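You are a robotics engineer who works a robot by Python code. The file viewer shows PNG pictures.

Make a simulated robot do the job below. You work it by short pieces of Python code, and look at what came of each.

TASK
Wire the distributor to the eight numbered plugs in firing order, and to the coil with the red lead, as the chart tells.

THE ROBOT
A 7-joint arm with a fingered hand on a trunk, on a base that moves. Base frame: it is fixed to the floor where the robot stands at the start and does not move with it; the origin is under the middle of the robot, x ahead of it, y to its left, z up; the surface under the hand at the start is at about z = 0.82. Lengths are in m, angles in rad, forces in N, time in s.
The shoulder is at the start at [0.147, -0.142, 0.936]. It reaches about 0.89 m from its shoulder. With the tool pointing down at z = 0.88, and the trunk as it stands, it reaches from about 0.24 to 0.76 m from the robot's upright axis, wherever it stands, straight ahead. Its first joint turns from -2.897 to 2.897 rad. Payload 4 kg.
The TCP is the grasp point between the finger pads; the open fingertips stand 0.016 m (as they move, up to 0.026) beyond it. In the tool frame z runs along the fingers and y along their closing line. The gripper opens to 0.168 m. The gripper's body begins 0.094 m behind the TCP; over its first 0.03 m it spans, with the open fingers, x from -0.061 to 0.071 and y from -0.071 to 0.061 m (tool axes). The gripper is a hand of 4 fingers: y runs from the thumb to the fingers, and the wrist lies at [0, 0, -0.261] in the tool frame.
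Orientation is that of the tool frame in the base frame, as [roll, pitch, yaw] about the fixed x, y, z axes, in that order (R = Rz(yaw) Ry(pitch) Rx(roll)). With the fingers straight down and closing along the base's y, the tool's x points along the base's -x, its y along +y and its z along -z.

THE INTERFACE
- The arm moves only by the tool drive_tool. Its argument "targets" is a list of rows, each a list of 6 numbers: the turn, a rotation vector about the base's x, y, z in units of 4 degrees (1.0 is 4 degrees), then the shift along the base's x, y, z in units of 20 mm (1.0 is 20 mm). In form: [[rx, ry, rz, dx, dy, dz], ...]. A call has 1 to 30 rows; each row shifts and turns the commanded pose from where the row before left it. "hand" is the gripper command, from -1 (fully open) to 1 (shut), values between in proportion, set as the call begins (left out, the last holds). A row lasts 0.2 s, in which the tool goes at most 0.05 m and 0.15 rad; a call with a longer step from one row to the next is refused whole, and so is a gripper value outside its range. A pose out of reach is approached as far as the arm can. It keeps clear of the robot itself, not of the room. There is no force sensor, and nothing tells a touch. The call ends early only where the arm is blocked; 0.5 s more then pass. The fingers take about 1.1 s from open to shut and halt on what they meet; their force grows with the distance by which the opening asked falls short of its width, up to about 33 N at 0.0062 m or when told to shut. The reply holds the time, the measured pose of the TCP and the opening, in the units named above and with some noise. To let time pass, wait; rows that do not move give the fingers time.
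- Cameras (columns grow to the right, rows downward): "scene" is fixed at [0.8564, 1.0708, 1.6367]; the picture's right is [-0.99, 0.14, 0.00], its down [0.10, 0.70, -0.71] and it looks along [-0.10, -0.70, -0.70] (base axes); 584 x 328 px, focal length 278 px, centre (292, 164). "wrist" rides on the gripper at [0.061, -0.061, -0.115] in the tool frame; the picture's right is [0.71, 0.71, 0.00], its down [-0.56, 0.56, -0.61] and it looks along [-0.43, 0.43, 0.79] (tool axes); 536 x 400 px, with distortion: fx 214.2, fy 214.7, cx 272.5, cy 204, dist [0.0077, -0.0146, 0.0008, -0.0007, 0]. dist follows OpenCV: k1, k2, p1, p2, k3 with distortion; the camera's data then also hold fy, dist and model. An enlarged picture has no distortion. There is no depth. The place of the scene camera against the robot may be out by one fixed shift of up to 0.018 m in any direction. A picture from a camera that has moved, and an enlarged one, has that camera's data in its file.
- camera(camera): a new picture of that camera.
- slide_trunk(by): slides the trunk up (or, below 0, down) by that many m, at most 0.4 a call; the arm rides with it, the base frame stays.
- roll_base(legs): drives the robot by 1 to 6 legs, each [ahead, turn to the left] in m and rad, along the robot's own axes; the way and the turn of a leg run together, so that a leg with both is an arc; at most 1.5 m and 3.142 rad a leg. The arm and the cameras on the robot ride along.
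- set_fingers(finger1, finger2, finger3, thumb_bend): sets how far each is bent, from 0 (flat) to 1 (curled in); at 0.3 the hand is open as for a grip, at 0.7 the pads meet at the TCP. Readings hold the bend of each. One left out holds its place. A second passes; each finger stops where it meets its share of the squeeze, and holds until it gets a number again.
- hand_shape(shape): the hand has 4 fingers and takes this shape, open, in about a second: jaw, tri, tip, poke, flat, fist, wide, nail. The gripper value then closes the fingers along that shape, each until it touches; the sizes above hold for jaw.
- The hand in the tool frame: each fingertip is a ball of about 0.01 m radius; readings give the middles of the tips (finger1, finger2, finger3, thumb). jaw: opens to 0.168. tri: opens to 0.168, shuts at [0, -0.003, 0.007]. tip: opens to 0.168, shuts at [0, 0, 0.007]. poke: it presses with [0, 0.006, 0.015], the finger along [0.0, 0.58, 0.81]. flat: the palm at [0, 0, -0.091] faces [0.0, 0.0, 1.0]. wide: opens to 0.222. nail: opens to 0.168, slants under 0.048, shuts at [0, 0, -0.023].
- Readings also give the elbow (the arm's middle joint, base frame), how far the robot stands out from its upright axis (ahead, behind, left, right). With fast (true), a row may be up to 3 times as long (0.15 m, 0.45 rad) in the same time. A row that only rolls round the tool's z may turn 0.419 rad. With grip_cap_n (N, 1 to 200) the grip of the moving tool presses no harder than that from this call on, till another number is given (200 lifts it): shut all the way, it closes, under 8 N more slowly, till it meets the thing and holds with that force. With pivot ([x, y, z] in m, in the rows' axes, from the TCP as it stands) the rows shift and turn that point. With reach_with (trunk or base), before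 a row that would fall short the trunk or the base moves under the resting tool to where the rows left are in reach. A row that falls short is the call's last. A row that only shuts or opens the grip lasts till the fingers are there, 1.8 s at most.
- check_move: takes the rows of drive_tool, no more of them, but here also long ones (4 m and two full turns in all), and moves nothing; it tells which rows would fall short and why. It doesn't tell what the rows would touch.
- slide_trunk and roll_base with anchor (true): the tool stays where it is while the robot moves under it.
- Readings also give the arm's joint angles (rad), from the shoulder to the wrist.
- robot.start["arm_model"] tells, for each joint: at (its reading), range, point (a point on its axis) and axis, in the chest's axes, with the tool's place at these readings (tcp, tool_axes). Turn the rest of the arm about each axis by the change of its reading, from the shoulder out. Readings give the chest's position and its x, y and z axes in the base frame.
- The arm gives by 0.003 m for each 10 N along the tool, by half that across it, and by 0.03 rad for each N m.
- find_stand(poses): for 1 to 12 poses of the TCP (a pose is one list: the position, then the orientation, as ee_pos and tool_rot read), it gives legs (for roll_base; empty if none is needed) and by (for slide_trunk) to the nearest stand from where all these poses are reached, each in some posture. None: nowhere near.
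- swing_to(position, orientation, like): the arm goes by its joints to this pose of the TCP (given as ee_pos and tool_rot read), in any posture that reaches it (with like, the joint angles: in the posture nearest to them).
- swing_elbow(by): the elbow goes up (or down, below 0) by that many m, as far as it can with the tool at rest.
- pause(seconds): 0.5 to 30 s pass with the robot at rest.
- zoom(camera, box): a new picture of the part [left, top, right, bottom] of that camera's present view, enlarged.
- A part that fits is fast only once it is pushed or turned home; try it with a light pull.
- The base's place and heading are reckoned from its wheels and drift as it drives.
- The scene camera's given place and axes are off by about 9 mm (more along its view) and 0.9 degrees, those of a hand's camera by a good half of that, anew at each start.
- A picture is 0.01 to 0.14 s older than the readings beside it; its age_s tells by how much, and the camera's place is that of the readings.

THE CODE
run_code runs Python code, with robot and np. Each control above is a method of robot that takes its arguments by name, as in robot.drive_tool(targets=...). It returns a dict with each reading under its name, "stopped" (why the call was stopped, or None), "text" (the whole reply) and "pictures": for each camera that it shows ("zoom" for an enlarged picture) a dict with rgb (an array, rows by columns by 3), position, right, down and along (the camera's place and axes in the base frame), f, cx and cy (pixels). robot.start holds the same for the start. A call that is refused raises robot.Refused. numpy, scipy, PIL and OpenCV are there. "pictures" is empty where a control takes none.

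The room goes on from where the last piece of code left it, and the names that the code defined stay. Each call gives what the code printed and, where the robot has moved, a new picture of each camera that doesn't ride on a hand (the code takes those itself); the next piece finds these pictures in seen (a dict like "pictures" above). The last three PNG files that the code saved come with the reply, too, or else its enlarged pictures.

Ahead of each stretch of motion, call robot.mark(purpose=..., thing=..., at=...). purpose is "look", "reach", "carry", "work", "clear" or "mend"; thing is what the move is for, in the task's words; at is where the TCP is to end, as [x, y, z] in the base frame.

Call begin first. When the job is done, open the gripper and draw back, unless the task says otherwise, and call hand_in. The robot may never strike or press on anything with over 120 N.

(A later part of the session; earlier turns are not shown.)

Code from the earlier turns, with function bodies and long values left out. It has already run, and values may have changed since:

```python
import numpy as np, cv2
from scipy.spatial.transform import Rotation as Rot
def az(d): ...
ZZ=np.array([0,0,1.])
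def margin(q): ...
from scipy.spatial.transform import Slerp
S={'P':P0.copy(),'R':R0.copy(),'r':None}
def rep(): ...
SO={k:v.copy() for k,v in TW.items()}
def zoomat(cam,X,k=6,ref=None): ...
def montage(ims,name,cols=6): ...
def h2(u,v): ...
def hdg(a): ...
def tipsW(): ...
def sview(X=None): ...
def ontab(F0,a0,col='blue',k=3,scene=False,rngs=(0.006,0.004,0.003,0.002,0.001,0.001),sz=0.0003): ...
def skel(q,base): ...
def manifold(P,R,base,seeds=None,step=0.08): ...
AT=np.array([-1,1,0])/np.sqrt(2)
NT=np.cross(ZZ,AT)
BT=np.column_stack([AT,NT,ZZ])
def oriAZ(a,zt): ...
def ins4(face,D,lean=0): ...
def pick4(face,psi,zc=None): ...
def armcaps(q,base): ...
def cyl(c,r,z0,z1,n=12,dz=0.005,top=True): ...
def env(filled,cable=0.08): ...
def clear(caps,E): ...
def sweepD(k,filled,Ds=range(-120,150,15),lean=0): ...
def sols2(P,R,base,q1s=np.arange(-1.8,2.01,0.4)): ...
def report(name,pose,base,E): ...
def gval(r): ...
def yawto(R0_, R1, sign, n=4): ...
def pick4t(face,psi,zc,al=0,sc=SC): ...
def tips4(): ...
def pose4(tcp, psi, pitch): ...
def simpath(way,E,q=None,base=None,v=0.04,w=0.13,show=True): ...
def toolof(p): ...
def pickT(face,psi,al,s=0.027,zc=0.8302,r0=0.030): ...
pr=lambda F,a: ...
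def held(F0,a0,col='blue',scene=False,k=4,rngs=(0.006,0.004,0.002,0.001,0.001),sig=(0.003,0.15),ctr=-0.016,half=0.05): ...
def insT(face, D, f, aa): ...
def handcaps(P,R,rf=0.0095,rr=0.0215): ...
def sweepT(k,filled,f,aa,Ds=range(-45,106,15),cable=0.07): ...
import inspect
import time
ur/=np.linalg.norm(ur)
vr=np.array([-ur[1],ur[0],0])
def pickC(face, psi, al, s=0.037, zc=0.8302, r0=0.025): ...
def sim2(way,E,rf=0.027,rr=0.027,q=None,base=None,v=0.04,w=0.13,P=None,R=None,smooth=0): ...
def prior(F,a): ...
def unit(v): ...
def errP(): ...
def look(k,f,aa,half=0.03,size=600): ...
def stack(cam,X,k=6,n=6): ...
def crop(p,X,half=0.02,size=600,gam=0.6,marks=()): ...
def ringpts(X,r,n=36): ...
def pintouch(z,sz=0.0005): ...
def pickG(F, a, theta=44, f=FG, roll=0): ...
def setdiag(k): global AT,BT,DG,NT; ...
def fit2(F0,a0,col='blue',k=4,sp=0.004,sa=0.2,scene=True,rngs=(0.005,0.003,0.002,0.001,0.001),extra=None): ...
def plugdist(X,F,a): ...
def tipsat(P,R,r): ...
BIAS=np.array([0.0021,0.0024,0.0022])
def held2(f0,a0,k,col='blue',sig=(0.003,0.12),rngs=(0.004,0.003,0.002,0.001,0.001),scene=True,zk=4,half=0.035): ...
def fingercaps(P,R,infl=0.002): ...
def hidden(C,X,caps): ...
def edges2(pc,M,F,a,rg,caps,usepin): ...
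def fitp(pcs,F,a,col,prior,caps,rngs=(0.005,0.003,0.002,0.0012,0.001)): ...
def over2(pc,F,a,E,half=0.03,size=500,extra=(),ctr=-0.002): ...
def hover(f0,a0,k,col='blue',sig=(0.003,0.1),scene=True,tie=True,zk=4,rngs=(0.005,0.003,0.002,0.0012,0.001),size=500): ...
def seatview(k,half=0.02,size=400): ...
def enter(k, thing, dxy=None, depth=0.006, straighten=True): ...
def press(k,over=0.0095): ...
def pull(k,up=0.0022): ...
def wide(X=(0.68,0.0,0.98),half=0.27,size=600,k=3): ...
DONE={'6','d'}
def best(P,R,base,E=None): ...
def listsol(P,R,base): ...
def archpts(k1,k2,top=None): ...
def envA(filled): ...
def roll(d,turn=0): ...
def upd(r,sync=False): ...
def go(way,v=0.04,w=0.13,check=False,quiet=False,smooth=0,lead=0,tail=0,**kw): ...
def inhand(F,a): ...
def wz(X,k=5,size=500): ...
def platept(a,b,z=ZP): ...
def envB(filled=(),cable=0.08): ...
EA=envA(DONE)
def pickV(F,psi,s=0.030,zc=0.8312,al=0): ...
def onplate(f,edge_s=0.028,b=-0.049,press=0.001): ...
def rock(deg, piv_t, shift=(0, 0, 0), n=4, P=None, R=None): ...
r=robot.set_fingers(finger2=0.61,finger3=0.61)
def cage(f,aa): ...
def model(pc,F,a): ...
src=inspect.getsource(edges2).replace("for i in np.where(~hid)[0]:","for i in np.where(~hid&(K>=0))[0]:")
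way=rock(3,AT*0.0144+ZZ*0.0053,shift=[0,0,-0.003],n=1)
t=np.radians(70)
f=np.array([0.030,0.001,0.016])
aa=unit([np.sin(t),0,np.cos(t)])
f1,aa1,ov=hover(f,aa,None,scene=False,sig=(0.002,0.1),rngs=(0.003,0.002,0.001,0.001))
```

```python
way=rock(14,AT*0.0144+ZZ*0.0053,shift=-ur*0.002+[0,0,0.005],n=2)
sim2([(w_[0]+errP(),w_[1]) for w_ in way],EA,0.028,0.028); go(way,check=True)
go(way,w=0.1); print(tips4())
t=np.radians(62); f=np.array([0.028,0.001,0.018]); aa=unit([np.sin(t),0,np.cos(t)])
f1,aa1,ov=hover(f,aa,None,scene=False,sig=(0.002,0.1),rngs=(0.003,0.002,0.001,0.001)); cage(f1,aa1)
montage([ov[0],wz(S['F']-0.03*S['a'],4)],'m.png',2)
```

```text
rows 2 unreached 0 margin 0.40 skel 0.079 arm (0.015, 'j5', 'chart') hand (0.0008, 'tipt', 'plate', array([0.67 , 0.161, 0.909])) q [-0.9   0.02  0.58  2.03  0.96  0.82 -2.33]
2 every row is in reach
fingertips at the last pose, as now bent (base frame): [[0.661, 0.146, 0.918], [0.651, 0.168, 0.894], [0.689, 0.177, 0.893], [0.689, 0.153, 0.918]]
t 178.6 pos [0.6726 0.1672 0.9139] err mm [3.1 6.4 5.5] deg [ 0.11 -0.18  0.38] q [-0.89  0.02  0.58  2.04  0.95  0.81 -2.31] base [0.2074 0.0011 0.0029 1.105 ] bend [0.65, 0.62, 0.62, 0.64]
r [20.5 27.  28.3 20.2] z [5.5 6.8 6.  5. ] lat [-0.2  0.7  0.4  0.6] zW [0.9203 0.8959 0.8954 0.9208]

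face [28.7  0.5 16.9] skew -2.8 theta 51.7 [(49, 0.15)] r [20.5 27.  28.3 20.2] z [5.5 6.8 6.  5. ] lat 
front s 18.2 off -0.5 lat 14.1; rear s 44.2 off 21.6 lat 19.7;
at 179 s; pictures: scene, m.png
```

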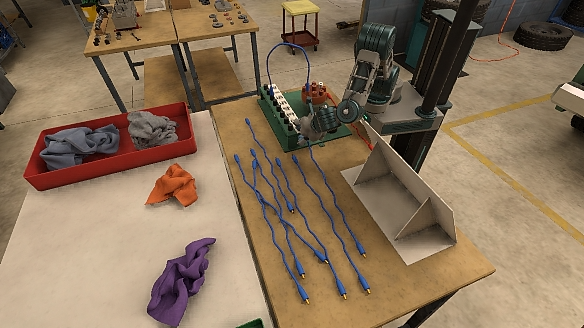

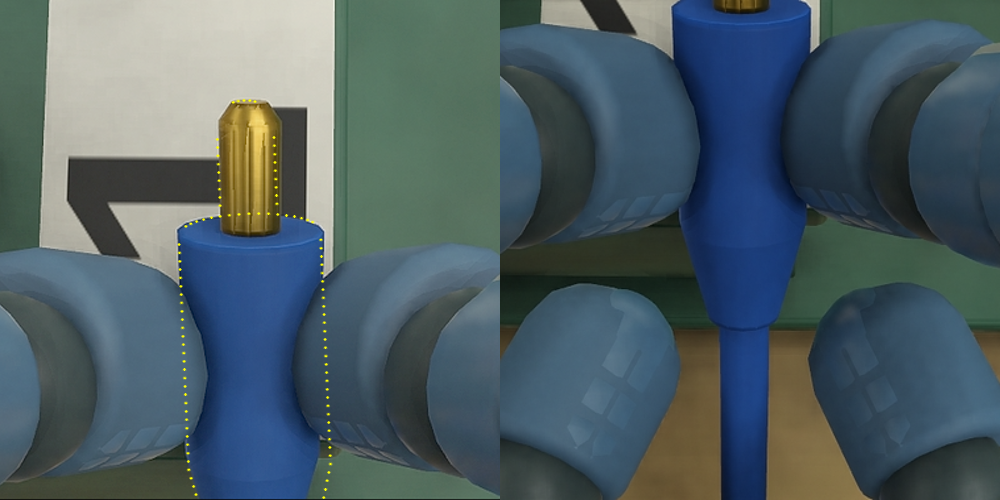

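```python
PIN=np.array([0.0144,0,0.0095])
def levpose(psi,al,gam,sp=0.018,sc=0.037,k='1',pin=None):
    g=np.radians(gam); a=az(psi)*np.cos(g)-ZZ*np.sin(g); n=az(psi)*np.sin(g)+ZZ*np.cos(g)
    Q=SO[k]+0.010*az(psi); X=Q+n*np.interp(sc,[0.028,0.0431],[0.0085,0.00475])+a*(sc-sp)
    R=pickV(np.zeros(3),psi,al=al)[1]; return X-R@(BT@(PIN if pin is None else pin)),R,X+a*(sp+0.0155)
for psi in (250,258,265):
    Pl,Rl,tip=levpose(psi,27,11)
    caps=handcaps(Pl,Rl,0.037,0.0205)
    print(psi,Pl,'tip',tip,'to tower2 %.4f'%np.linalg.norm((tip-SO['2'])[:2]),sorted([(round(clear([c],EA)[0],4),)+clear([c],EA)[1:] for c in caps])[:4])
    print({k:np.round(X,4) for k,X in tipsat(Pl,Rl,0.037).items() if k in '23'})
psi=255; Pl,Rl,tip=levpose(psi,26,11)
way=[(S['P']+errP()+[0.002,0,0.04],Slerp([0,1],Rot.from_matrix([S['R'],Rl]))(0.5).as_matrix(),0.015),(Pl+[0,0,0.036],Rl,0.02),(Pl+[0,0,0.012],Rl,0.01),(Pl,Rl,0.004)]
sim2(way,EA,0.037,0.0205,P=S['Pm']); go(way,check=True)
```

```text
250 [0.7233 0.1196 0.9339] tip [0.7062 0.0726 0.9256] to tower2 0.0334 [(-0.0032, 'tipt', 't2'), (-0.0001, 'tip2', 'plate'), (0.0012, 'tip3', 'plate'), (0.009, 'distt', 't2')]
{'2': array([0.7056, 0.1477, 0.9162]), '3': array([0.7548, 0.1298, 0.9162])}
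258 [0.725  0.1191 0.9339] tip [0.7146 0.0702 0.9256] to tower2 0.0265 [(-0.0034, 'tipt', 't2'), (0.0001, 'tip2', 'plate'), (0.0014, 'tip3', 'plate'), (0.0094, 'dist2', 'plate')]
{'2': array([0.7036, 0.1445, 0.9162]), '3': array([0.7548, 0.1336, 0.9162])}
265 [0.7265 0.1189 0.9339] tip [0.7221 0.0691 0.9256] to tower2 0.0208 [(-0.0018, 'tipt', 't2'), (0.0, 'tip2', 'plate'), (0.0012, 'tip3', 'plate'), (0.0094, 'dist2', 'plate')]
{'2': array([0.7022, 0.1415, 0.9162]), '3': array([0.7543, 0.1369, 0.9162])}
rows 8 unreached 0 margin 0.52 skel 0.085 arm (0.021, 'j5', 'chart') hand (-0.0035, 'tipt', 't2', array([0.724, 0.119, 0.934])) q [-0.69  0.24  0.48  1.83  0.71  1.04 -2.22]
14 every row is in reach
fingertips at the last pose, as now bent (base frame): [[0.708, 0.11, 0.939], [0.712, 0.141, 0.924], [0.75, 0.132, 0.923], [0.737, 0.104, 0.939]]
at 179 s; pictures: scene
```

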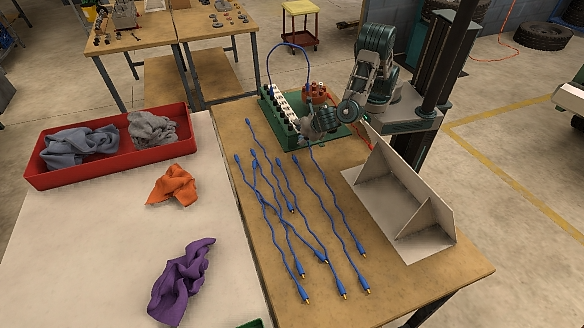

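```python
for psi in (205,215,225):
    Pl,Rl,tip=levpose(psi,26,11)
    caps=handcaps(Pl,Rl,0.037,0.0205)
    print(psi,Pl,'tip',tip,sorted([(round(clear([c],EA)[0],4),)+clear([c],EA)[1:] for c in caps])[:5])
psi=215; Pl,Rl,tip=levpose(psi,26,11)
sl=Slerp([0,1],Rot.from_matrix([S['R'],Rl]))
way=[(S['Pm']+[0.003,0,0.045],sl(0.3).as_matrix(),0.015),(Pl+[0,0,0.036],Rl,0.02),(Pl+[0,0,0.014],Rl,0.01)]
sim2(way,EA,0.037,0.0205,P=S['Pm']); go([(a-BIAS,b,c) for a,b,c in way],check=True)
```

```text
205 [0.7161 0.1262 0.9342] tip [0.6708 0.1051 0.9256] [(0.0007, 'tip2', 'plate'), (0.0015, 'tip3', 'plate'), (0.0101, 'dist2', 'plate'), (0.0103, 'dist3', 'plate'), (0.0134, 'tip1', 't1')]
215 [0.7172 0.1243 0.9342] tip [0.6762 0.0956 0.9256] [(0.0006, 'tip2', 'plate'), (0.0009, 'tip3', 'plate'), (0.0102, 'tipt', 't2'), (0.0103, 'dist2', 'plate'), (0.0113, 'dist3', 'plate')]
225 [0.7186 0.1226 0.9342] tip [0.6833 0.0872 0.9256] [(0.0005, 'tip2', 'plate'), (0.0006, 'tip3', 'plate'), (0.0049, 'tipt', 't2'), (0.0104, 'dist2', 'plate'), (0.0111, 'distt', 't2')]
rows 11 unreached 0 margin 0.33 skel 0.084 arm (0.02, 'j5', 'chart') hand (0.0055, 'tip3', 't1', array([0.697, 0.145, 0.965])) q [-0.85  0.56  0.7   1.41  0.93  1.4  -2.01]
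13 every row is in reach
fingertips at the last pose, as now bent (base frame): [[0.696, 0.127, 0.95], [0.719, 0.148, 0.935], [0.742, 0.117, 0.935], [0.714, 0.104, 0.951]]
at 179 s; pictures: scene
```

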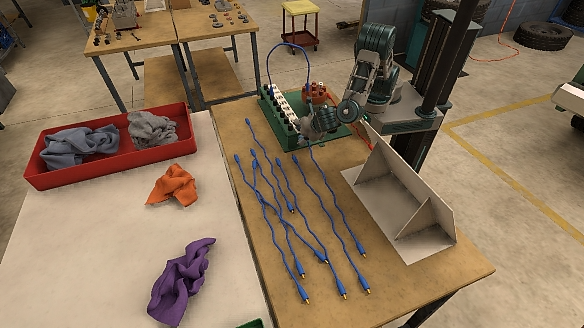

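```python
robot.mark(purpose='carry',thing='second blue lead, cone onto a free socket top to turn it in the fingers',at=list(map(float,Pl)))
r=robot.set_fingers(finger2=0.575,finger3=0.575); upd(r); print(tips4())
way=[(S['P']+[0.003,0,0.06],sl(0.3).as_matrix(),0.018),(Pl-BIAS+[0,0,0.04],Rl,0.02),(Pl-BIAS+[0,0,0.016],Rl,0.01)]
go(way); print(tips4())
t=np.radians(79); f=np.array([0.031,0.001,0.013]); aa=unit([np.sin(t),0,np.cos(t)])
f1,aa1,ov=hover(f,aa,None,scene=True,sig=(0.002,0.06),rngs=(0.003,0.002,0.001,0.001)); cage(f1,aa1)
montage([ov[0],wz(S['F']-0.03*S['a'],4),cv2.resize(sview(),(500,500))],'m.png',3)
```

```text
r [20.5 36.1 37.2 20.2] z [5.5 6.7 7.7 5. ] lat [-0.2  0.3  0.5  0.6] zW [0.9202 0.8911 0.8896 0.9207]
t 182.8 pos [0.718  0.1251 0.9518] err mm [2.9 3.2 3.8] deg [0.1  0.08 0.5 ] q [-0.86  0.57  0.74  1.34  1.1   1.42 -2.18] base [0.2086 0.0004 0.0025 1.105 ] bend [0.7, 0.57, 0.57, 0.64]
r [12.6 37.1 37.2 19.7] z [3.  6.3 7.7 4.6] lat [ 0.  -0.2  0.5  0.5] zW [0.953  0.9346 0.9331 0.9539]

face [29.3 -1.  12.4] skew 4.3 theta 82.3 [(41, 0.07), (24, 0.38)] r [12.6 37.1 37.2 19.7] z [3.  6.3 7.7 4.6] lat 
front s 18.8 off -6.2 lat 11.2; rear s 55.8 off 2.0 lat 26.0;
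at 185 s; pictures: scene, m.png
```

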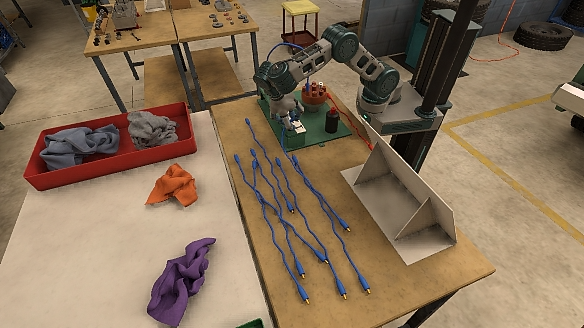

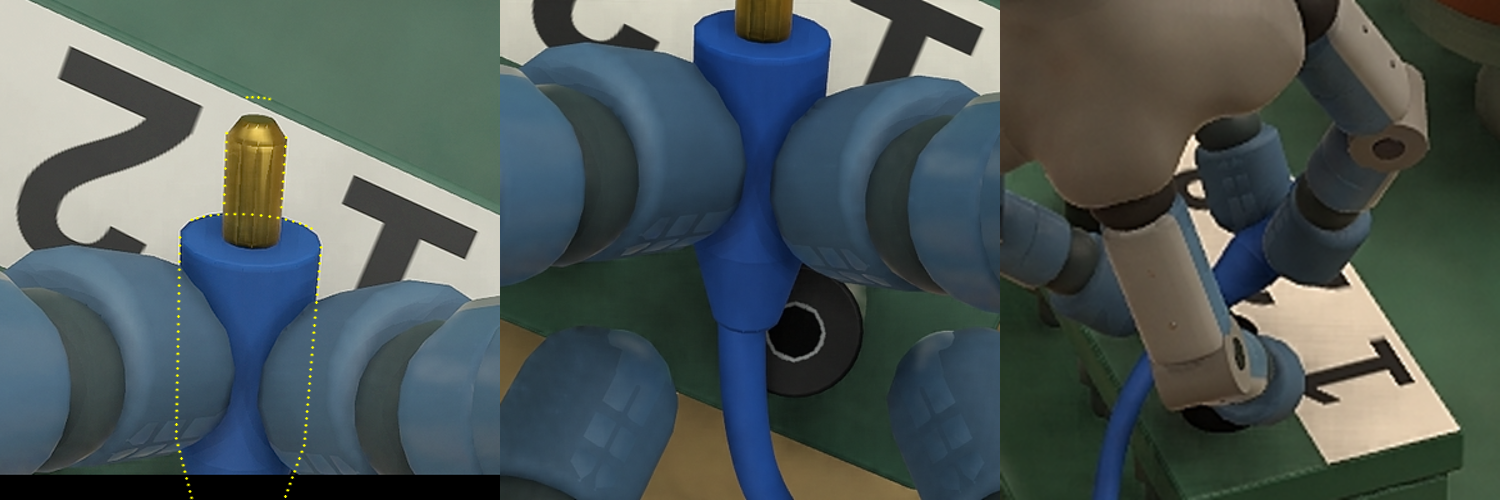

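```python
T=np.array(S['r']['fingertips'])@BT; cf=T[T[:,0]>0].mean(0); cf[1]=0
Rl=pickV(np.zeros(3),215,al=20)[1]
Xf=SO['1']+az(215)*0.0505+az(125)*0.005; Xf[2]=0.9285
Pl=Xf-Rl@(BT@cf); print(Pl,S['Pm'])
print(sorted([(round(clear([c],EA)[0],4),)+clear([c],EA)[1:] for c in handcaps(Pl,Rl,0.037,0.016)])[:4])
e=np.array([0.0025,0.003,0.003])
go([(Pl-e+[0,0,0.02]-az(215)*0.004,Rl,0.014),(Pl-e,Rl,0.01)]); print(tips4(),'resid',np.round((S['Pm']-Pl)*1000,1))
montage([wz(Xf-[0,0,0.01],3),cv2.resize(sview(),(500,500))],'m.png',2)
```

```text
[0.6934 0.1137 0.9281] [0.718  0.1251 0.9518]
[(-0.0031, 'tip2', 'plate'), (-0.0022, 'tip3', 'plate'), (0.0021, 'dist3', 't2'), (0.0076, 'dist2', 'plate')]
t 186.1 pos [0.6931 0.1123 0.9321] err mm [2.2 1.6 7. ] deg [-0.03 -0.48 -0.07] q [-1.38  1.27  0.79  1.24  0.81  1.34 -2.05] base [0.2082 0.0003 0.0024 1.1051] bend [0.69, 0.58, 0.57, 0.65]
r [15.3 35.2 35.4 19.7] z [2.1 5.9 6.1 4.6] lat [-0.5  0.1  0.3  0.5] zW [0.9338 0.9181 0.918  0.9326] resid [-0.3 -1.4  4. ]
at 186 s; pictures: scene, m.png
```

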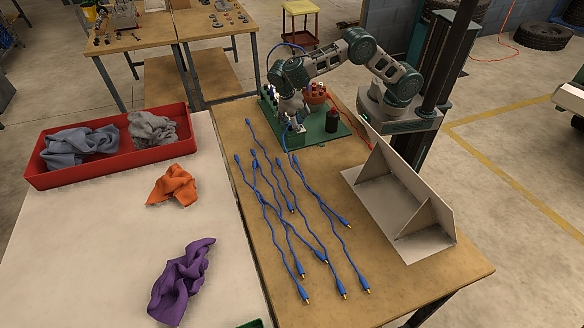

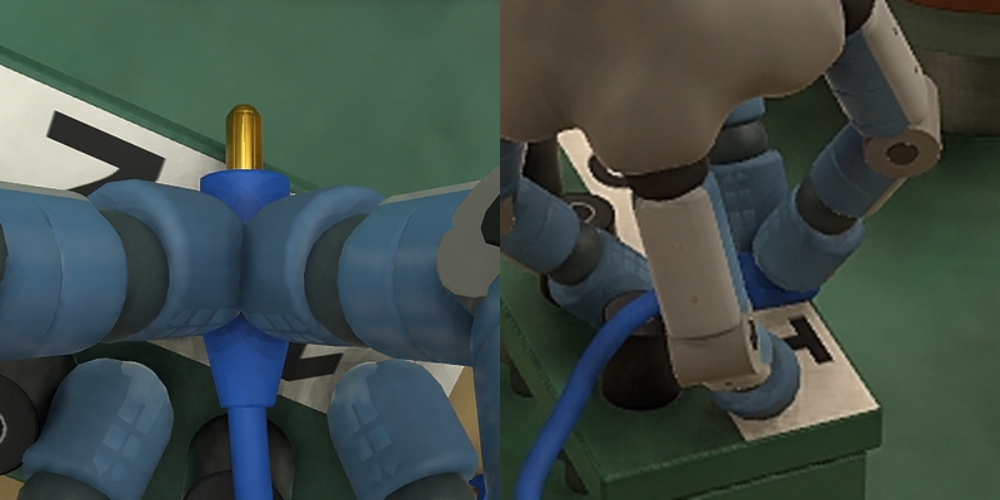

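```python
t=np.radians(62); f=np.array([0.024,0.0,0.026]); aa=unit([np.sin(t),0,np.cos(t)])
f1,aa1,ov=hover(f,aa,None,scene=True,sig=(0.004,0.15),rngs=(0.005,0.003,0.002,0.001,0.001)); cage(f1,aa1)
print(S['F'],'slope',-np.degrees(np.arcsin(S['a'][2])),'cone z',(S['F']-0.04*S['a'])[2])
montage(ov,'m.png',2)
```

```text
face [21.4  0.1 30.2] skew 5.5 theta 53.3 [(6, 0.23), (21, 0.1)] r [15.3 35.2 35.4 19.7] z [2.1 5.9 6.1 4.6] lat 
front s 23.1 off -16.3 lat 12.0; rear s 51.5 off 8.3 lat 24.9; 
[0.6681 0.0952 0.9104] slope 16.74556341257367 cone z 0.9219038881196101
at 186 s; pictures: m.png
```

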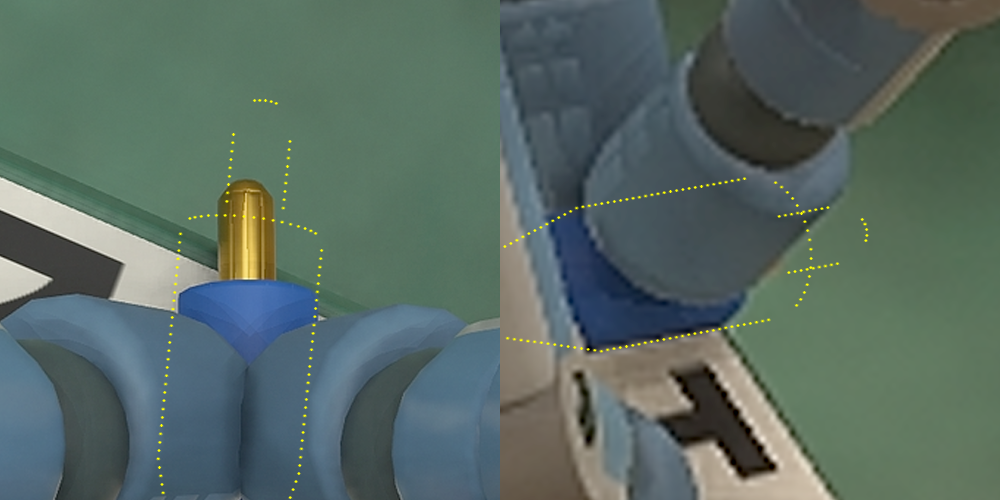

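```python
t=np.radians(57); f=np.array([0.0145,0.0,0.027]); aa=unit([np.sin(t),0,np.cos(t)])
f1,aa1,ov=hover(f,aa,None,scene=True,sig=(0.003,0.12),rngs=(0.003,0.002,0.001,0.001),zk=3.5); cage(f1,aa1)
print(S['F'],'slope',-np.degrees(np.arcsin(S['a'][2])),'cone z',(S['F']-0.04*S['a'])[2])
B=S['Rm']@BT; print('tower in hand',np.round(B.T@(SO['1']-S['Pm'])*1000,1))
montage(ov,'m.png',2)
```

```text
face [14.2 -2.3 26.4] skew -4.8 theta 45.8 [(48, 0.1), (22, 0.07)] r [15.3 35.2 35.4 19.7] z [2.1 5.9 6.1 4.6] lat 
front s 17.2 off -15.5 lat 12.0; rear s 42.4 off 12.7 lat 24.9; 
[0.6761 0.0978 0.9115] slope 24.261652181846657 cone z 0.9279276434106533
tower in hand [-37.9  -3.9 -10.7]
at 186 s; pictures: m.png
```

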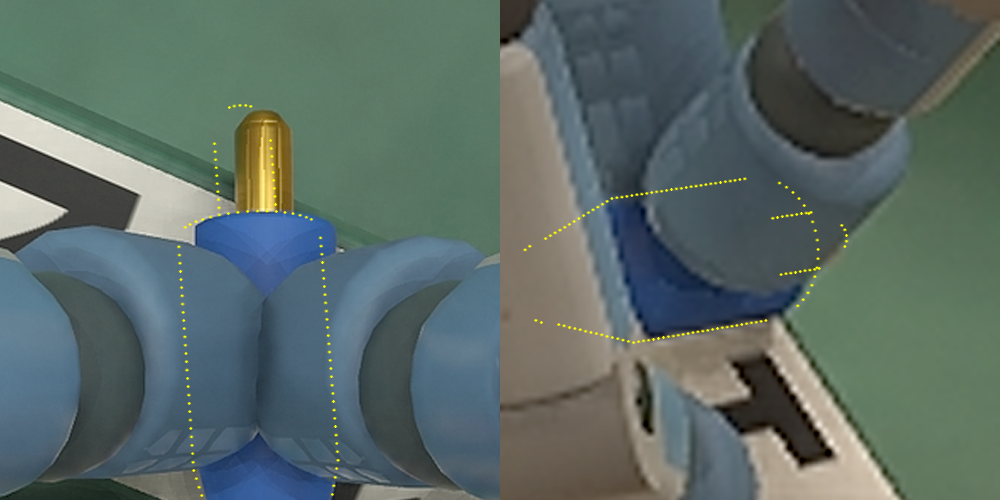

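```python
robot.mark(purpose='reach',thing='second blue lead, fingers under the boot',at=list(map(float,S['Pm'])))
go([(S['P']-az(215)*0.002+[0,0,0.001],S['R'],0.003)],hand=1.0,grip_cap_n=15,tail=5); print(tips4())
z0=wz(S['Pm']+S['Rm']@(ZZ*0.012),4)
robot.mark(purpose='carry',thing='second blue lead, to plug 5',at=list(map(float,SO['5']+[0,0,0.03])))
go([(S['P']+[0,0,0.018],S['R'],0.008),(S['P']+[0,0,0.05],S['R'],0.014)]); print(tips4())
t=np.radians(48); f=np.array([0.0155,0.0,0.028]); aa=unit([np.sin(t),0,np.cos(t)])
f1,aa1,ov=hover(f,aa,None,scene=True,sig=(0.003,0.1),rngs=(0.004,0.003,0.002,0.001,0.001),zk=3.5); cage(f1,aa1)
montage([z0]+ov+[wz(S['Pm']+S['Rm']@(ZZ*0.012),4)],'m.png',4)
```

```text
t 188.2 pos [0.6948 0.1155 0.931 ] err mm [2.3 3.7 4.9] deg [-0.15  0.02  0.15] q [-1.36  1.24  0.8   1.24  0.82  1.35 -2.05] base [0.2085 0.0006 0.0027 1.105 ] bend [0.65, 0.65, 0.66, 0.65]
r [19.4 18.7 16.9 21.9] z [5.3 9.1 6.3 6.6] lat [ 0.7 -0.3 -0.3  0.6] zW [0.9305 0.9178 0.9211 0.9303]
t 189.9 pos [0.6946 0.1142 0.9797] err mm [2.1 2.4 3.6] deg [-0.12 -0.11 -0.03] q [-1.16  0.99  0.62  1.37  0.97  1.39 -2.16] base [0.2087 0.0005 0.0025 1.105 ] bend [0.69, 0.66, 0.68, 0.66]
r [13.3 17.  13.9 14.7] z [3.6 7.7 6.8 4.8] lat [ 0.1  0.2 -0.3  0.7] zW [0.9795 0.9684 0.9701 0.9789]

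face [14.3  0.2 29.5] skew -0.2 theta 48.1 [(2, 0.22), (0, 9)] r [13.3 17.  13.9 14.7] z [3.6 7.7 6.8 4.8] lat 
front s 20.0 off -16.1 lat 9.7; rear s 33.5 off 0.1 lat 11.1;
at 190 s; pictures: scene, m.png
```

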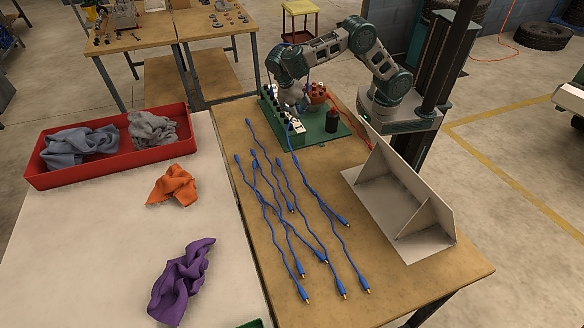

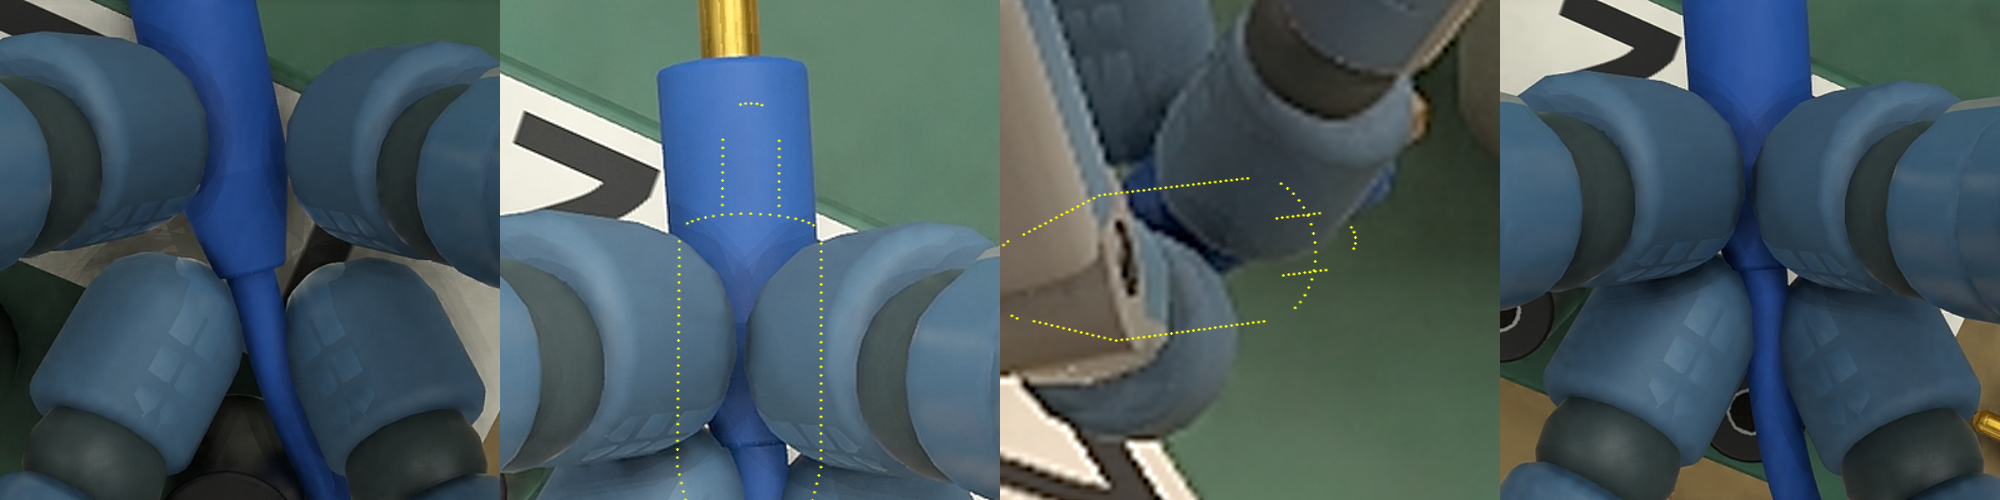

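```python
t=np.radians(62); f=np.array([0.032,0.0,0.028]); aa=unit([np.sin(t),0,np.cos(t)])
f1,aa1,ov=hover(f,aa,None,scene=True,sig=(0.005,0.15),rngs=(0.006,0.004,0.003,0.002,0.001,0.001),zk=3); cage(f1,aa1)
montage(ov+[cv2.resize(sview(),(500,500))],'m.png',3)
```

```text
face [31.  -1.7 34.1] skew -4.2 theta 50.1 [(76, 0.03), (0, 9)] r [13.3 17.  13.9 14.7] z [3.6 7.7 6.8 4.8] lat 
front s 35.2 off -9.6 lat 9.7; rear s 49.3 off 6.1 lat 11.1;
at 190 s; pictures: m.png
```

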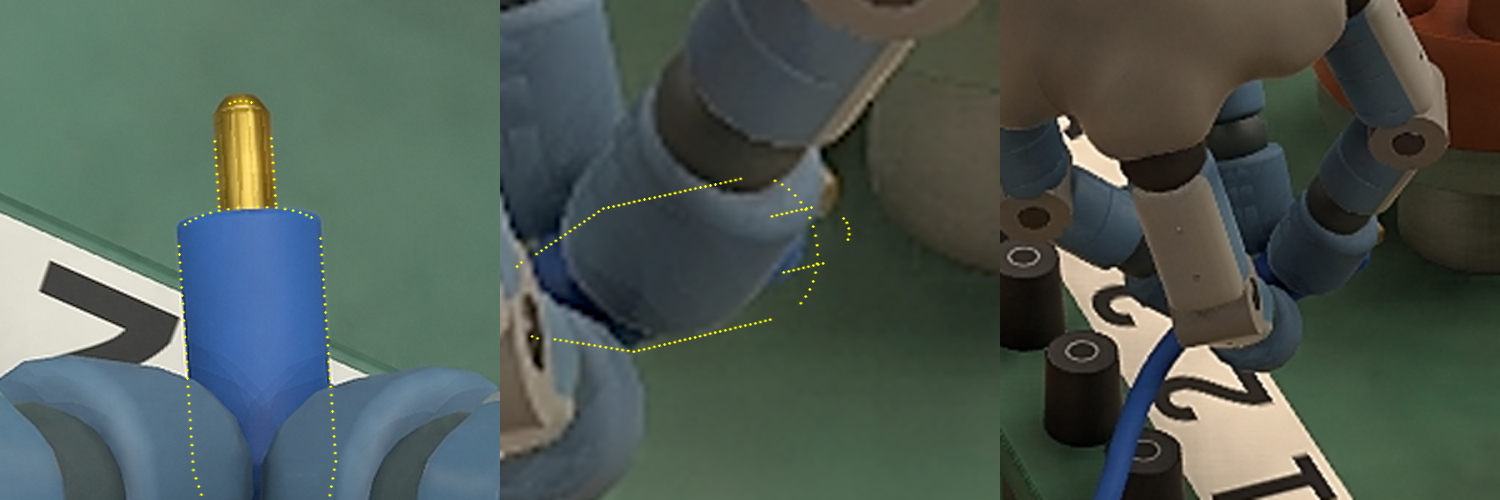

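```python
t=np.radians(56); f=np.array([0.032,-0.0015,0.030]); aa=unit([np.sin(t),-0.06,np.cos(t)])
def plan5(D):
    Ph,Rh=insT(SO['5']+[0,0,0.0255],D,f,aa); ys=yawto(S['R'],Rh,-1,4)
    return Ph,Rh,[(np.array([0.705,0.09,1.02]),ys[0],0.025),(np.array([0.735,0.02,1.035]),ys[2],0.03),(Ph-BIAS+[0,0.008,0.02],Rh,0.025),(Ph-BIAS,Rh,0.012)]
for D in (-25,-40,-55):
    Ph,Rh,way=plan5(D); print(D); sim2(way+[(Ph-[0,0,0.03],Rh)],EA,0.016,0.014); go(way+[(Ph-[0,0,0.034],Rh)],check=True)
```

```text
-25
rows 15 unreached 17 margin 0.00 skel 0.186 arm (0.112, 'j6', 'archd') hand (0.0134, 'tipt', 't5', array([ 0.763, -0.063,  0.968])) q [-2.43  2.36  1.48  0.03  0.83  0.73 -0.94]
17 every row is in reach
fingertips at the last pose, as now bent (base frame): [[0.768, -0.05, 0.957], [0.782, -0.056, 0.973], [0.771, -0.074, 0.971], [0.759, -0.068, 0.955]]
-40
rows 17 unreached 18 margin 0.00 skel 0.164 arm (0.124, 'fore', 'chart') hand (0.0135, 'tipt', 't5', array([ 0.763, -0.061,  0.968])) q [-2.5   2.36  1.52  0.03  1.01  0.63 -0.82]
19 every row is in reach
fingertips at the last pose, as now bent (base frame): [[0.771, -0.049, 0.958], [0.783, -0.058, 0.974], [0.767, -0.073, 0.971], [0.758, -0.064, 0.956]]
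-55
rows 18 unreached 16 margin 0.00 skel 0.154 arm (0.114, 'fore', 'chart') hand (0.0134, 'tipt', 't5', array([ 0.765, -0.06 ,  0.968])) q [-2.53  2.36  1.54  0.03  1.14  0.59 -0.72]
20 every row is in reach
fingertips at the last pose, as now bent (base frame): [[0.775, -0.049, 0.957], [0.784, -0.062, 0.973], [0.765, -0.072, 0.971], [0.758, -0.061, 0.955]]
at 190 s; pictures: scene
```

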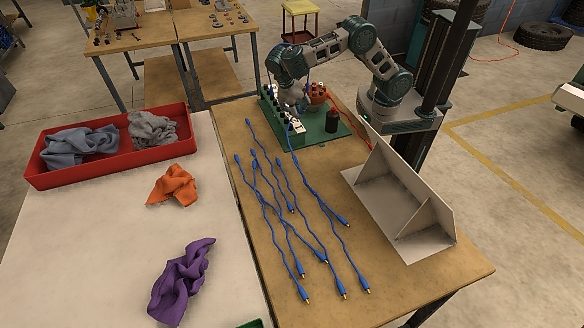

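```python
for D in (-25,-40,-55):
    Ph,Rh,way=plan5(D); print(D,'wrist',Ph-0.261*Rh[:,2])
    for q in sols2(Ph,Rh,S['base'],np.arange(-2.0,2.01,0.4)): print('  ',np.round(q,2),'%.2f'%margin(q),clear(armcaps(q,S['base']),EA))
```

```text
-25 wrist [0.5663 0.0289 1.144 ]
   [-2.    2.3   0.5   1.84  0.11 -0.18 -0.62] 0.05 (0.06676971221940997, 'j6', 'archd')
   [-1.6   2.03  0.34  2.1   0.01 -0.28 -0.7 ] 0.33 (0.06731613995786784, 'j6', 'archd')
   [-1.2   1.71  0.16  2.38 -0.06 -0.37 -0.77] 0.19 (0.06789725619329551, 'j6', 'archd')
   [ 0.8  -1.74  0.18  2.51  0.96  0.1   0.38] 0.06 (0.06730132959705903, 'j6', 'archd')
   [ 1.2  -2.06  0.35  2.22  0.93  0.11  0.24] 0.30 (0.06639267585884429, 'j6', 'archd')
   [ 1.6  -2.33  0.5   1.93  0.88  0.12  0.07] 0.03 (0.06570965212065298, 'j6', 'archd')
-40 wrist [0.5975 0.0783 1.144 ]
   [-2.    2.1   0.58  1.73  0.49 -0.05 -0.32] 0.26 (0.10018232874711551, 'j6', 'archd')
   [-1.6   1.77  0.4   2.03  0.44 -0.18 -0.31] 0.53 (0.10014934431520521, 'j6', 'archd')
   [-1.2   1.36  0.21  2.33  0.46 -0.28 -0.26] 0.24 (0.10006700383455137, 'j6', 'archd')
   [ 0.4  -1.37  0.18  2.54  1.05  0.31  0.55] 0.02 (0.05056302660906781, 'link1', 'ta')
   [ 0.8  -1.77  0.36  2.25  1.08  0.36  0.45] 0.32 (0.0843683189686209, 'link1', 'cap')
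   [ 1.2  -2.1   0.54  1.92  1.1   0.38  0.28] 0.26 (0.10154639622184942, 'j6', 'archd')
-55 wrist [0.6404 0.1178 1.144 ]
   [-2.    1.96  0.75  1.45  0.79  0.19 -0.18] 0.40 (0.13301235771488562, 'j5', 'chart')
   [-1.6   1.6   0.54  1.83  0.75  0.05 -0.08] 0.71 (0.13671301974330352, 'j6', 'archd')
   [-1.2   1.16  0.36  2.16  0.78 -0.03  0.04] 0.41 (0.13476415426128308, 'link1', 'chart')
   [-0.8   0.59  0.22  2.41  0.87 -0.01  0.23] 0.15 (0.08525572396643252, 'link1', 'coil')
   [-0.4  -0.11  0.16  2.55  0.99  0.16  0.44] 0.02 (0.04876696038528247, 'link1', 'tcoil')
   [-0.   -0.8   0.22  2.5   1.07  0.38  0.58] 0.07 (0.057888162246904906, 'link1', 'coil')
   [ 0.4  -1.33  0.36  2.27  1.14  0.53  0.56] 0.29 (0.05056302660906781, 'link1', 'ta')
   [ 0.8  -1.75  0.55  1.93  1.23  0.59  0.41] 0.23 (0.0843683189686209, 'link1', 'cap')
   [ 1.2  -2.09  0.78  1.5   1.34  0.61  0.16] 0.13 (0.13729182150252378, 'j6', 'archd')
at 190 s; pictures: none, as the robot has not moved
```

```python
Ph,Rh,way=plan5(-45)
go(way,smooth=1,w=0.12); time.sleep(0.2)
f1,aa1,ov=hover(f,aa,'5',sig=(0.004,0.15),rngs=(0.006,0.004,0.003,0.002,0.001,0.001),zk=3); cage(f1,aa1)
montage(ov+[wide(k=2.4,size=500)],'m.png',3)
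```

```text
t 195.0 pos [ 0.7628 -0.0603  0.9982] err mm [1.2 2.5 2.1] deg [-0.25  0.2   0.03] q [-1.37  1.47  0.33  2.15  0.56 -0.17 -0.18] base [0.2087 0.0005 0.0025 1.1052] bend [0.69, 0.66, 0.68, 0.66]
wrist hole off [0.5 2. ] sc 92; scene hole off [ 0. -0.] sc 49; 
face [30.9 -3.5 34.2] skew -4.6 theta 53.6 [(76, 0.04), (31, 0.19)] r [13.3 17.  13.3 15.3] z [3.6 7.7 7.7 4.6] lat 
tip-hole [ 1.2 -4.1  9.9] lean [ 0.5 -2.6]
front s 34.7 off -11.8 lat 10.1; rear s 49.3 off 3.3 lat 10.9;
at 196 s; pictures: scene, m.png
```

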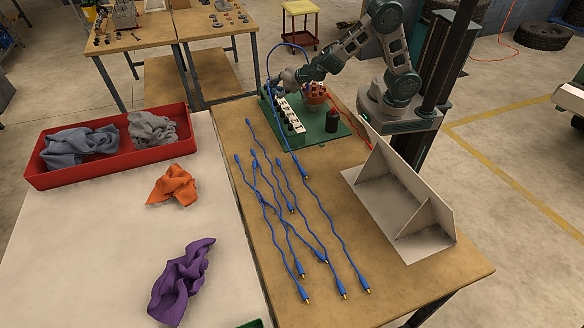

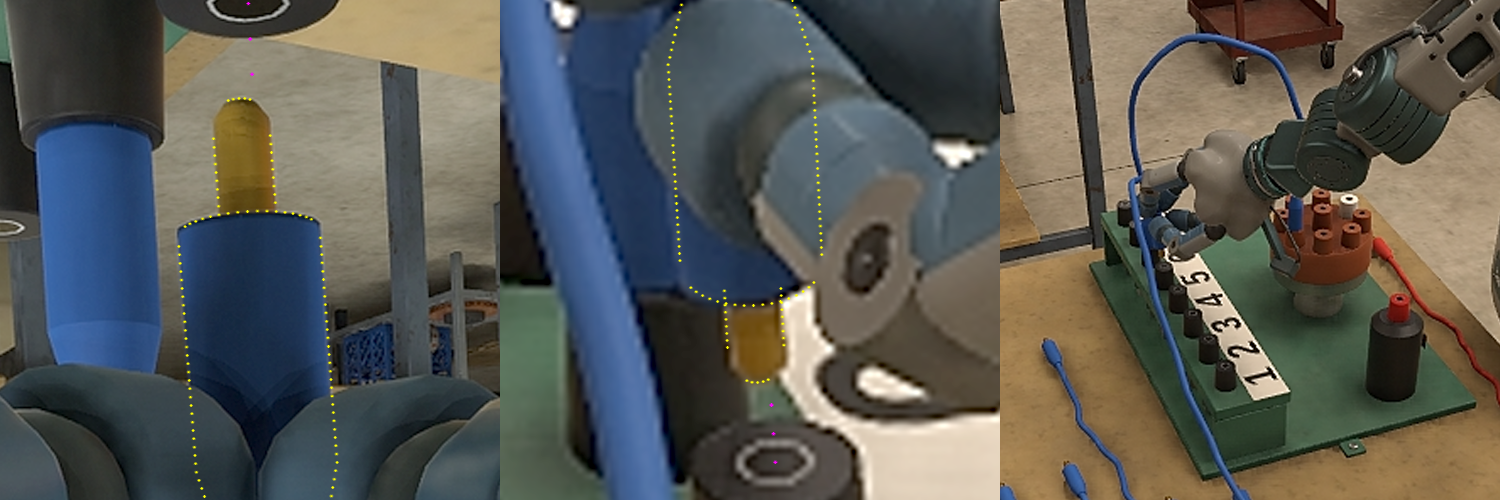

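```python
f,aa=f1,aa1
load=enter('5','second blue lead into plug 5',dxy=[0,-0.0003])
i1=seatview('5'); w1=wz(SO['5']+[0,0,0.012],4,400)
if load<2.5:
    press('5',over=0.004); time.sleep(0.2); montage([i1,w1,seatview('5'),wz(SO['5']+[0,0,0.012],4,400)],'m.png',4)
else: montage([i1,w1],'m.png',2)
```

```text
entered, extra give mm 2.5 r [13.3 17.  13.3 15.3] z [3.6 7.7 7.7 4.6] lat 
pressed, give mm 10.3 xy [1.3 4.5] r [12.4 17.  14.4 13.6] z [4.4 7.7 7.5 4. ] lat
at 198 s; pictures: scene, m.png
```

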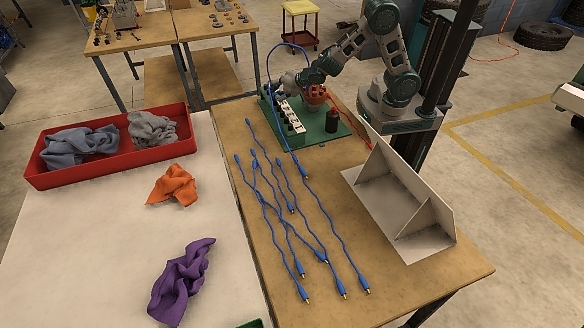

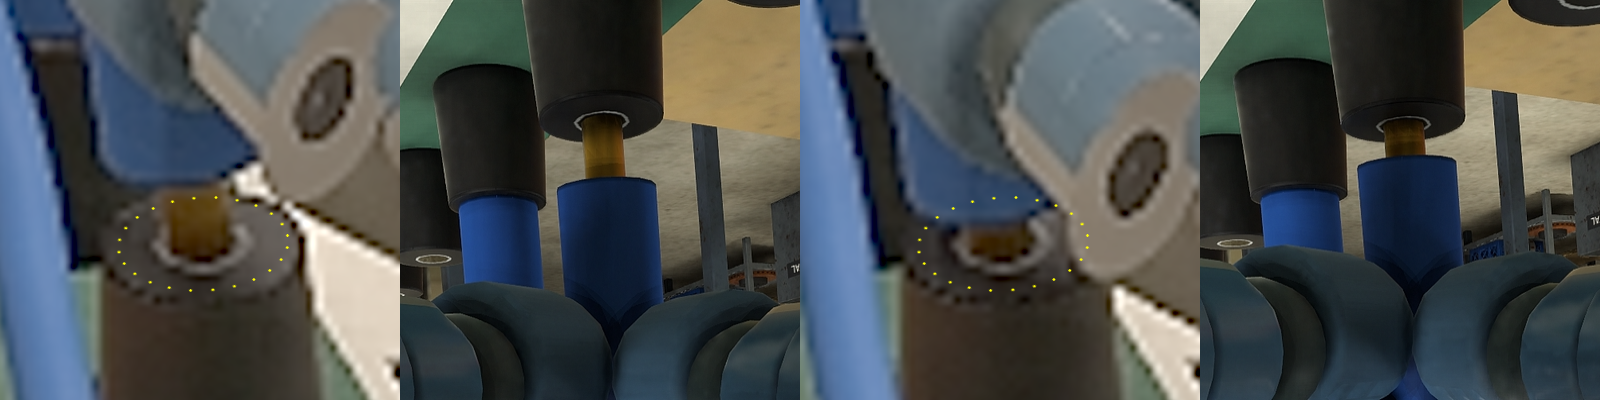

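```python
def gapw(k,col='blue'):
    # gap between boot and socket top from the hand camera: the plug taken as upright on the socket's axis
    p=zoomat('wrist',SO[k]+[0,0,0.008],k=4); return crop(p,SO[k]+[0,0,0.006],half=0.02,size=400,gam=0.7)
go([(S['P']+[-0.0005,0.002,-0.005],S['R'],0.003)]); print(tips4())
time.sleep(0.2); montage([seatview('5'),gapw('5')],'m.png',2)
```

```text
t 198.9 pos [ 0.763  -0.0593  0.9767] err mm [ 2.5  0.5 14.6] deg [-0.66 -0.78  0.1 ] q [-1.36  1.48  0.38  2.17  0.53 -0.22 -0.14] base [ 0.2061 -0.0003  0.0025  1.1048] bend [0.69, 0.66, 0.67, 0.66]
r [13.  17.  15.1 13.6] z [3.1 7.7 7.  4. ] lat [-0.1  0.2 -0.4 -0.4] zW [0.9682 0.983  0.9802 0.9659]
at 199 s; pictures: scene, m.png
```

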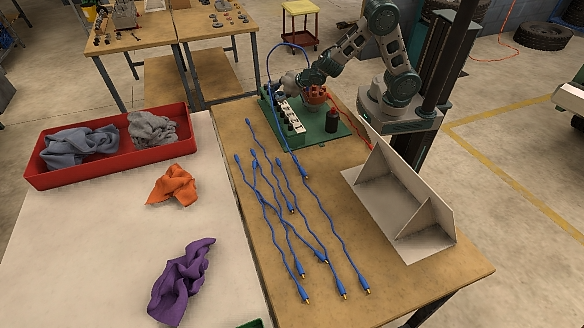

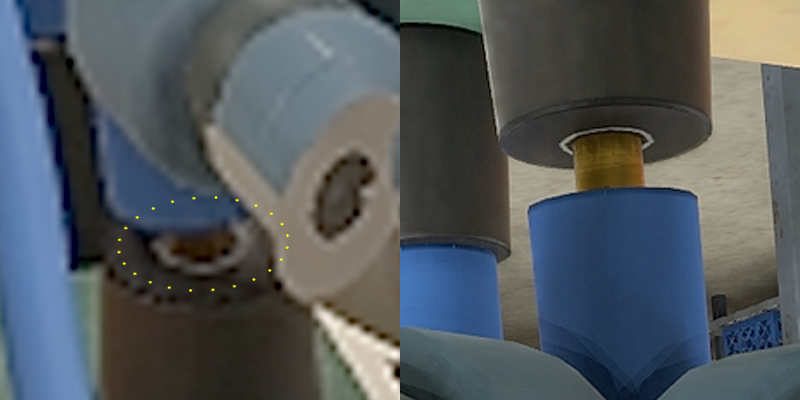

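```python
FG=np.array([0.0175,0,0.0325]); t=np.radians(42); aaG=np.array([np.sin(t),0,np.cos(t)])
Pg,Rg=insT(SO['5']+[0,0,0.006],-45,FG,aaG)
robot.mark(purpose='mend',thing='second blue lead at plug 5, deeper grip',at=list(map(float,Pg)))
go([(S['P']+[0,0,0.0115]+az(135)*0.002,S['R'],0.006)]); print(tips4())
e=np.array([0.0015,0.0015,0.0022])
sim2([(Pg,Rg)],EA,0.027,0.027,P=S['Pm'])
go([(Pg-e,Rg,0.004)],lead=1,w=0.07,hand=gval(0.027)); print(tips4(),'resid',np.round((S['Pm']-Pg)*1000,1))
time.sleep(0.2)
f1,aa1,ov=hover(FG,aaG,'5',sig=(0.004,0.15),zk=3); cage(f1,aa1)
montage(ov,'m.png',2)
```

```text
t 199.8 pos [ 0.762  -0.0543  0.9784] err mm [2.9 4.1 4.8] deg [-0.16 -0.01  0.14] q [-1.36  1.47  0.35  2.17  0.53 -0.18 -0.15] base [0.2083 0.0008 0.0025 1.1028] bend [0.7, 0.67, 0.68, 0.66]
r [12.2 16.6 12.9 13.6] z [3.5 8.4 6.8 4. ] lat [-0.2  0.3  0.4 -0.4] zW [0.97   0.9837 0.9812 0.9677]
rows 2 unreached 0 margin 0.40 skel 0.225 arm (0.083, 'j6', 'archd') hand (0.0142, 'tip1', 't4', array([ 0.763, -0.059,  0.971])) q [-1.24  1.44  0.29  2.09  0.38  0.11 -0.37]
t 202.1 pos [ 0.7634 -0.0563  0.9729] err mm [1.8 3.8 3.8] deg [-0.14 -0.11  0.5 ] q [-1.24  1.43  0.29  2.09  0.38  0.11 -0.37] base [0.2085 0.0009 0.0026 1.103 ] bend [0.62, 0.62, 0.62, 0.62]
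r [25.8 26.9 26.6 25.7] z [6.6 6.8 6.9 7.6] lat [ 0.3 -0.4  0.1 -0.1] zW [0.9559 0.9808 0.9805 0.9551] resid [0.3 2.3 1.6]
wrist hole off [1.3 1. ] sc 27; scene hole hidden

face [18.3 -2.1 36.1] skew -2.5 theta 43.5 [(76, 0.1), (32, 0.07)] r [25.8 26.9 26.6 25.7] z [6.6 6.8 6.9 7.6] lat 
tip-hole [  0.2  -0.5 -10.3] lean [-2.7 -0.7]
front s 21.3 off -19.8 lat 18.3; rear s 47.0 off 7.0 lat 18.7;
at 202 s; pictures: scene, m.png
```

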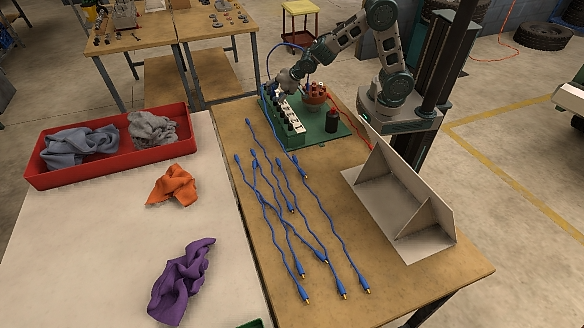

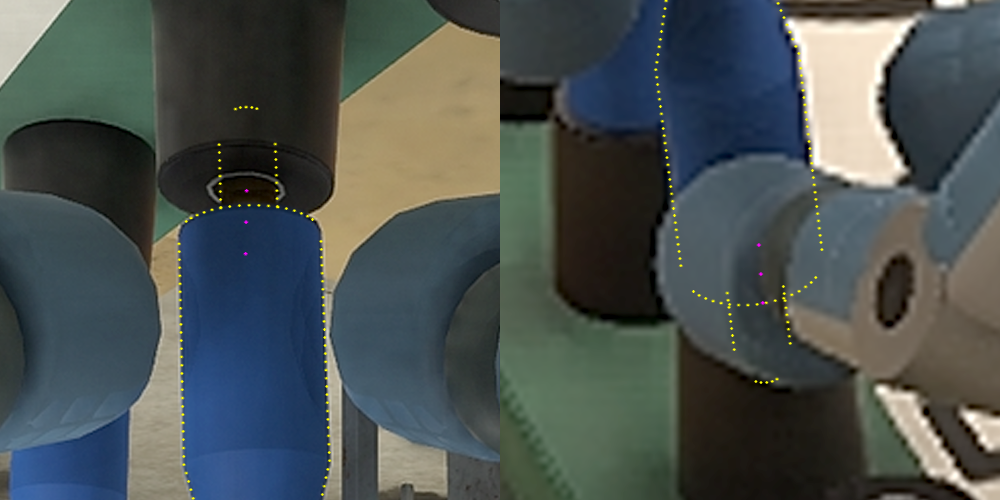

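```python
B=S['Rm']@BT
go([(S['P']+B@np.array([0.0005,-0.001,0.0032]),S['R'],0.003)],quiet=True)
r=robot.drive_tool(targets=[[0]*6]*4,hand=1.0,grip_cap_n=20); upd(r); rep(); print(tips4())
robot.mark(purpose='work',thing='second blue lead into plug 5',at=list(map(float,S['Pm']-[0,0,0.005])))
e0=errP()[2]; z0=S['Pm'][2]
go([(S['P']+[0,0,-0.0145],S['R'],0.004)]); print(tips4(),'moved',(z0-S['Pm'][2])*1000,'give',(errP()[2]-e0)*1000)
time.sleep(0.2); montage([seatview('5'),gapw('5')],'m.png',2)
```

```text
t 204.8 pos [ 0.764  -0.059   0.9705] err mm [1.8 3.1 4.1] deg [ 0.04 -0.04  0.45] q [-1.23  1.44  0.29  2.1   0.37  0.1  -0.38] base [0.2085 0.001  0.0027 1.103 ] bend [0.67, 0.66, 0.68, 0.68]
r [14.8 17.7 15.  13.6] z [6.1 6.5 6.1 6.7] lat [-0.4 -0.4 -0.1 -0.2] zW [0.9588 0.9742 0.973  0.9592]
t 206.1 pos [ 0.7641 -0.0592  0.9645] err mm [ 1.9  2.9 12.6] deg [-0.22 -0.66  0.34] q [-1.23  1.44  0.31  2.11  0.38  0.06 -0.36] base [0.2071 0.0009 0.0026 1.1043] bend [0.68, 0.66, 0.68, 0.68]
r [14.8 17.7 15.  13.6] z [6.1 6.5 6.1 6.7] lat [-0.4 -0.4 -0.1 -0.2] zW [0.9528 0.9685 0.9671 0.9531] moved 6.000000000000005 give 8.499999999999952
at 206 s; pictures: scene, m.png
```

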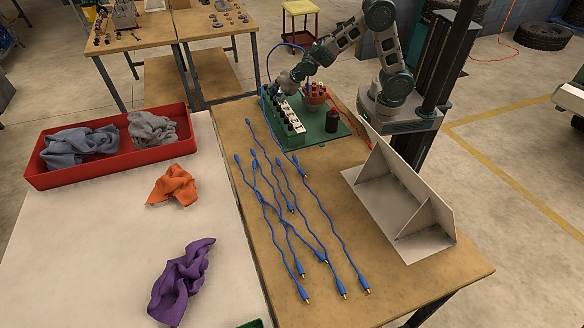

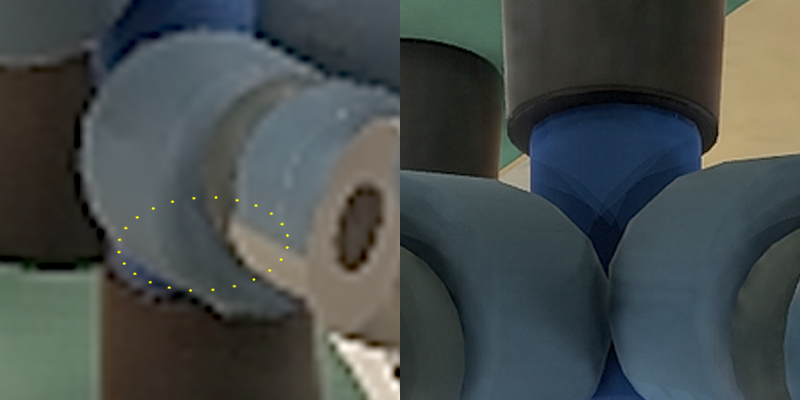

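```python
def pull(k,up=0.002,e0=None):
    d=errP()[2]-(BIAS[2] if e0 is None else e0)
    go([(S['P']+[0,0,d+up],S['R'],0.005)],quiet=True); print('pull, err z mm %.1f'%(errP()[2]*1000),tips4()[:48])
pull('5'); time.sleep(0.2); DONE.add('5')
montage([gapw('5'),wide((0.72,0.28,0.85),0.17,400,k=4),wide((0.72,0.0,0.95),0.17,400,k=4)],'m.png',3)
```

```text
pull, err z mm 1.8 r [14.8 17.7 15.  13.6] z [6.1 6.5 6.1 6.7] lat
at 208 s; pictures: scene, m.png
```

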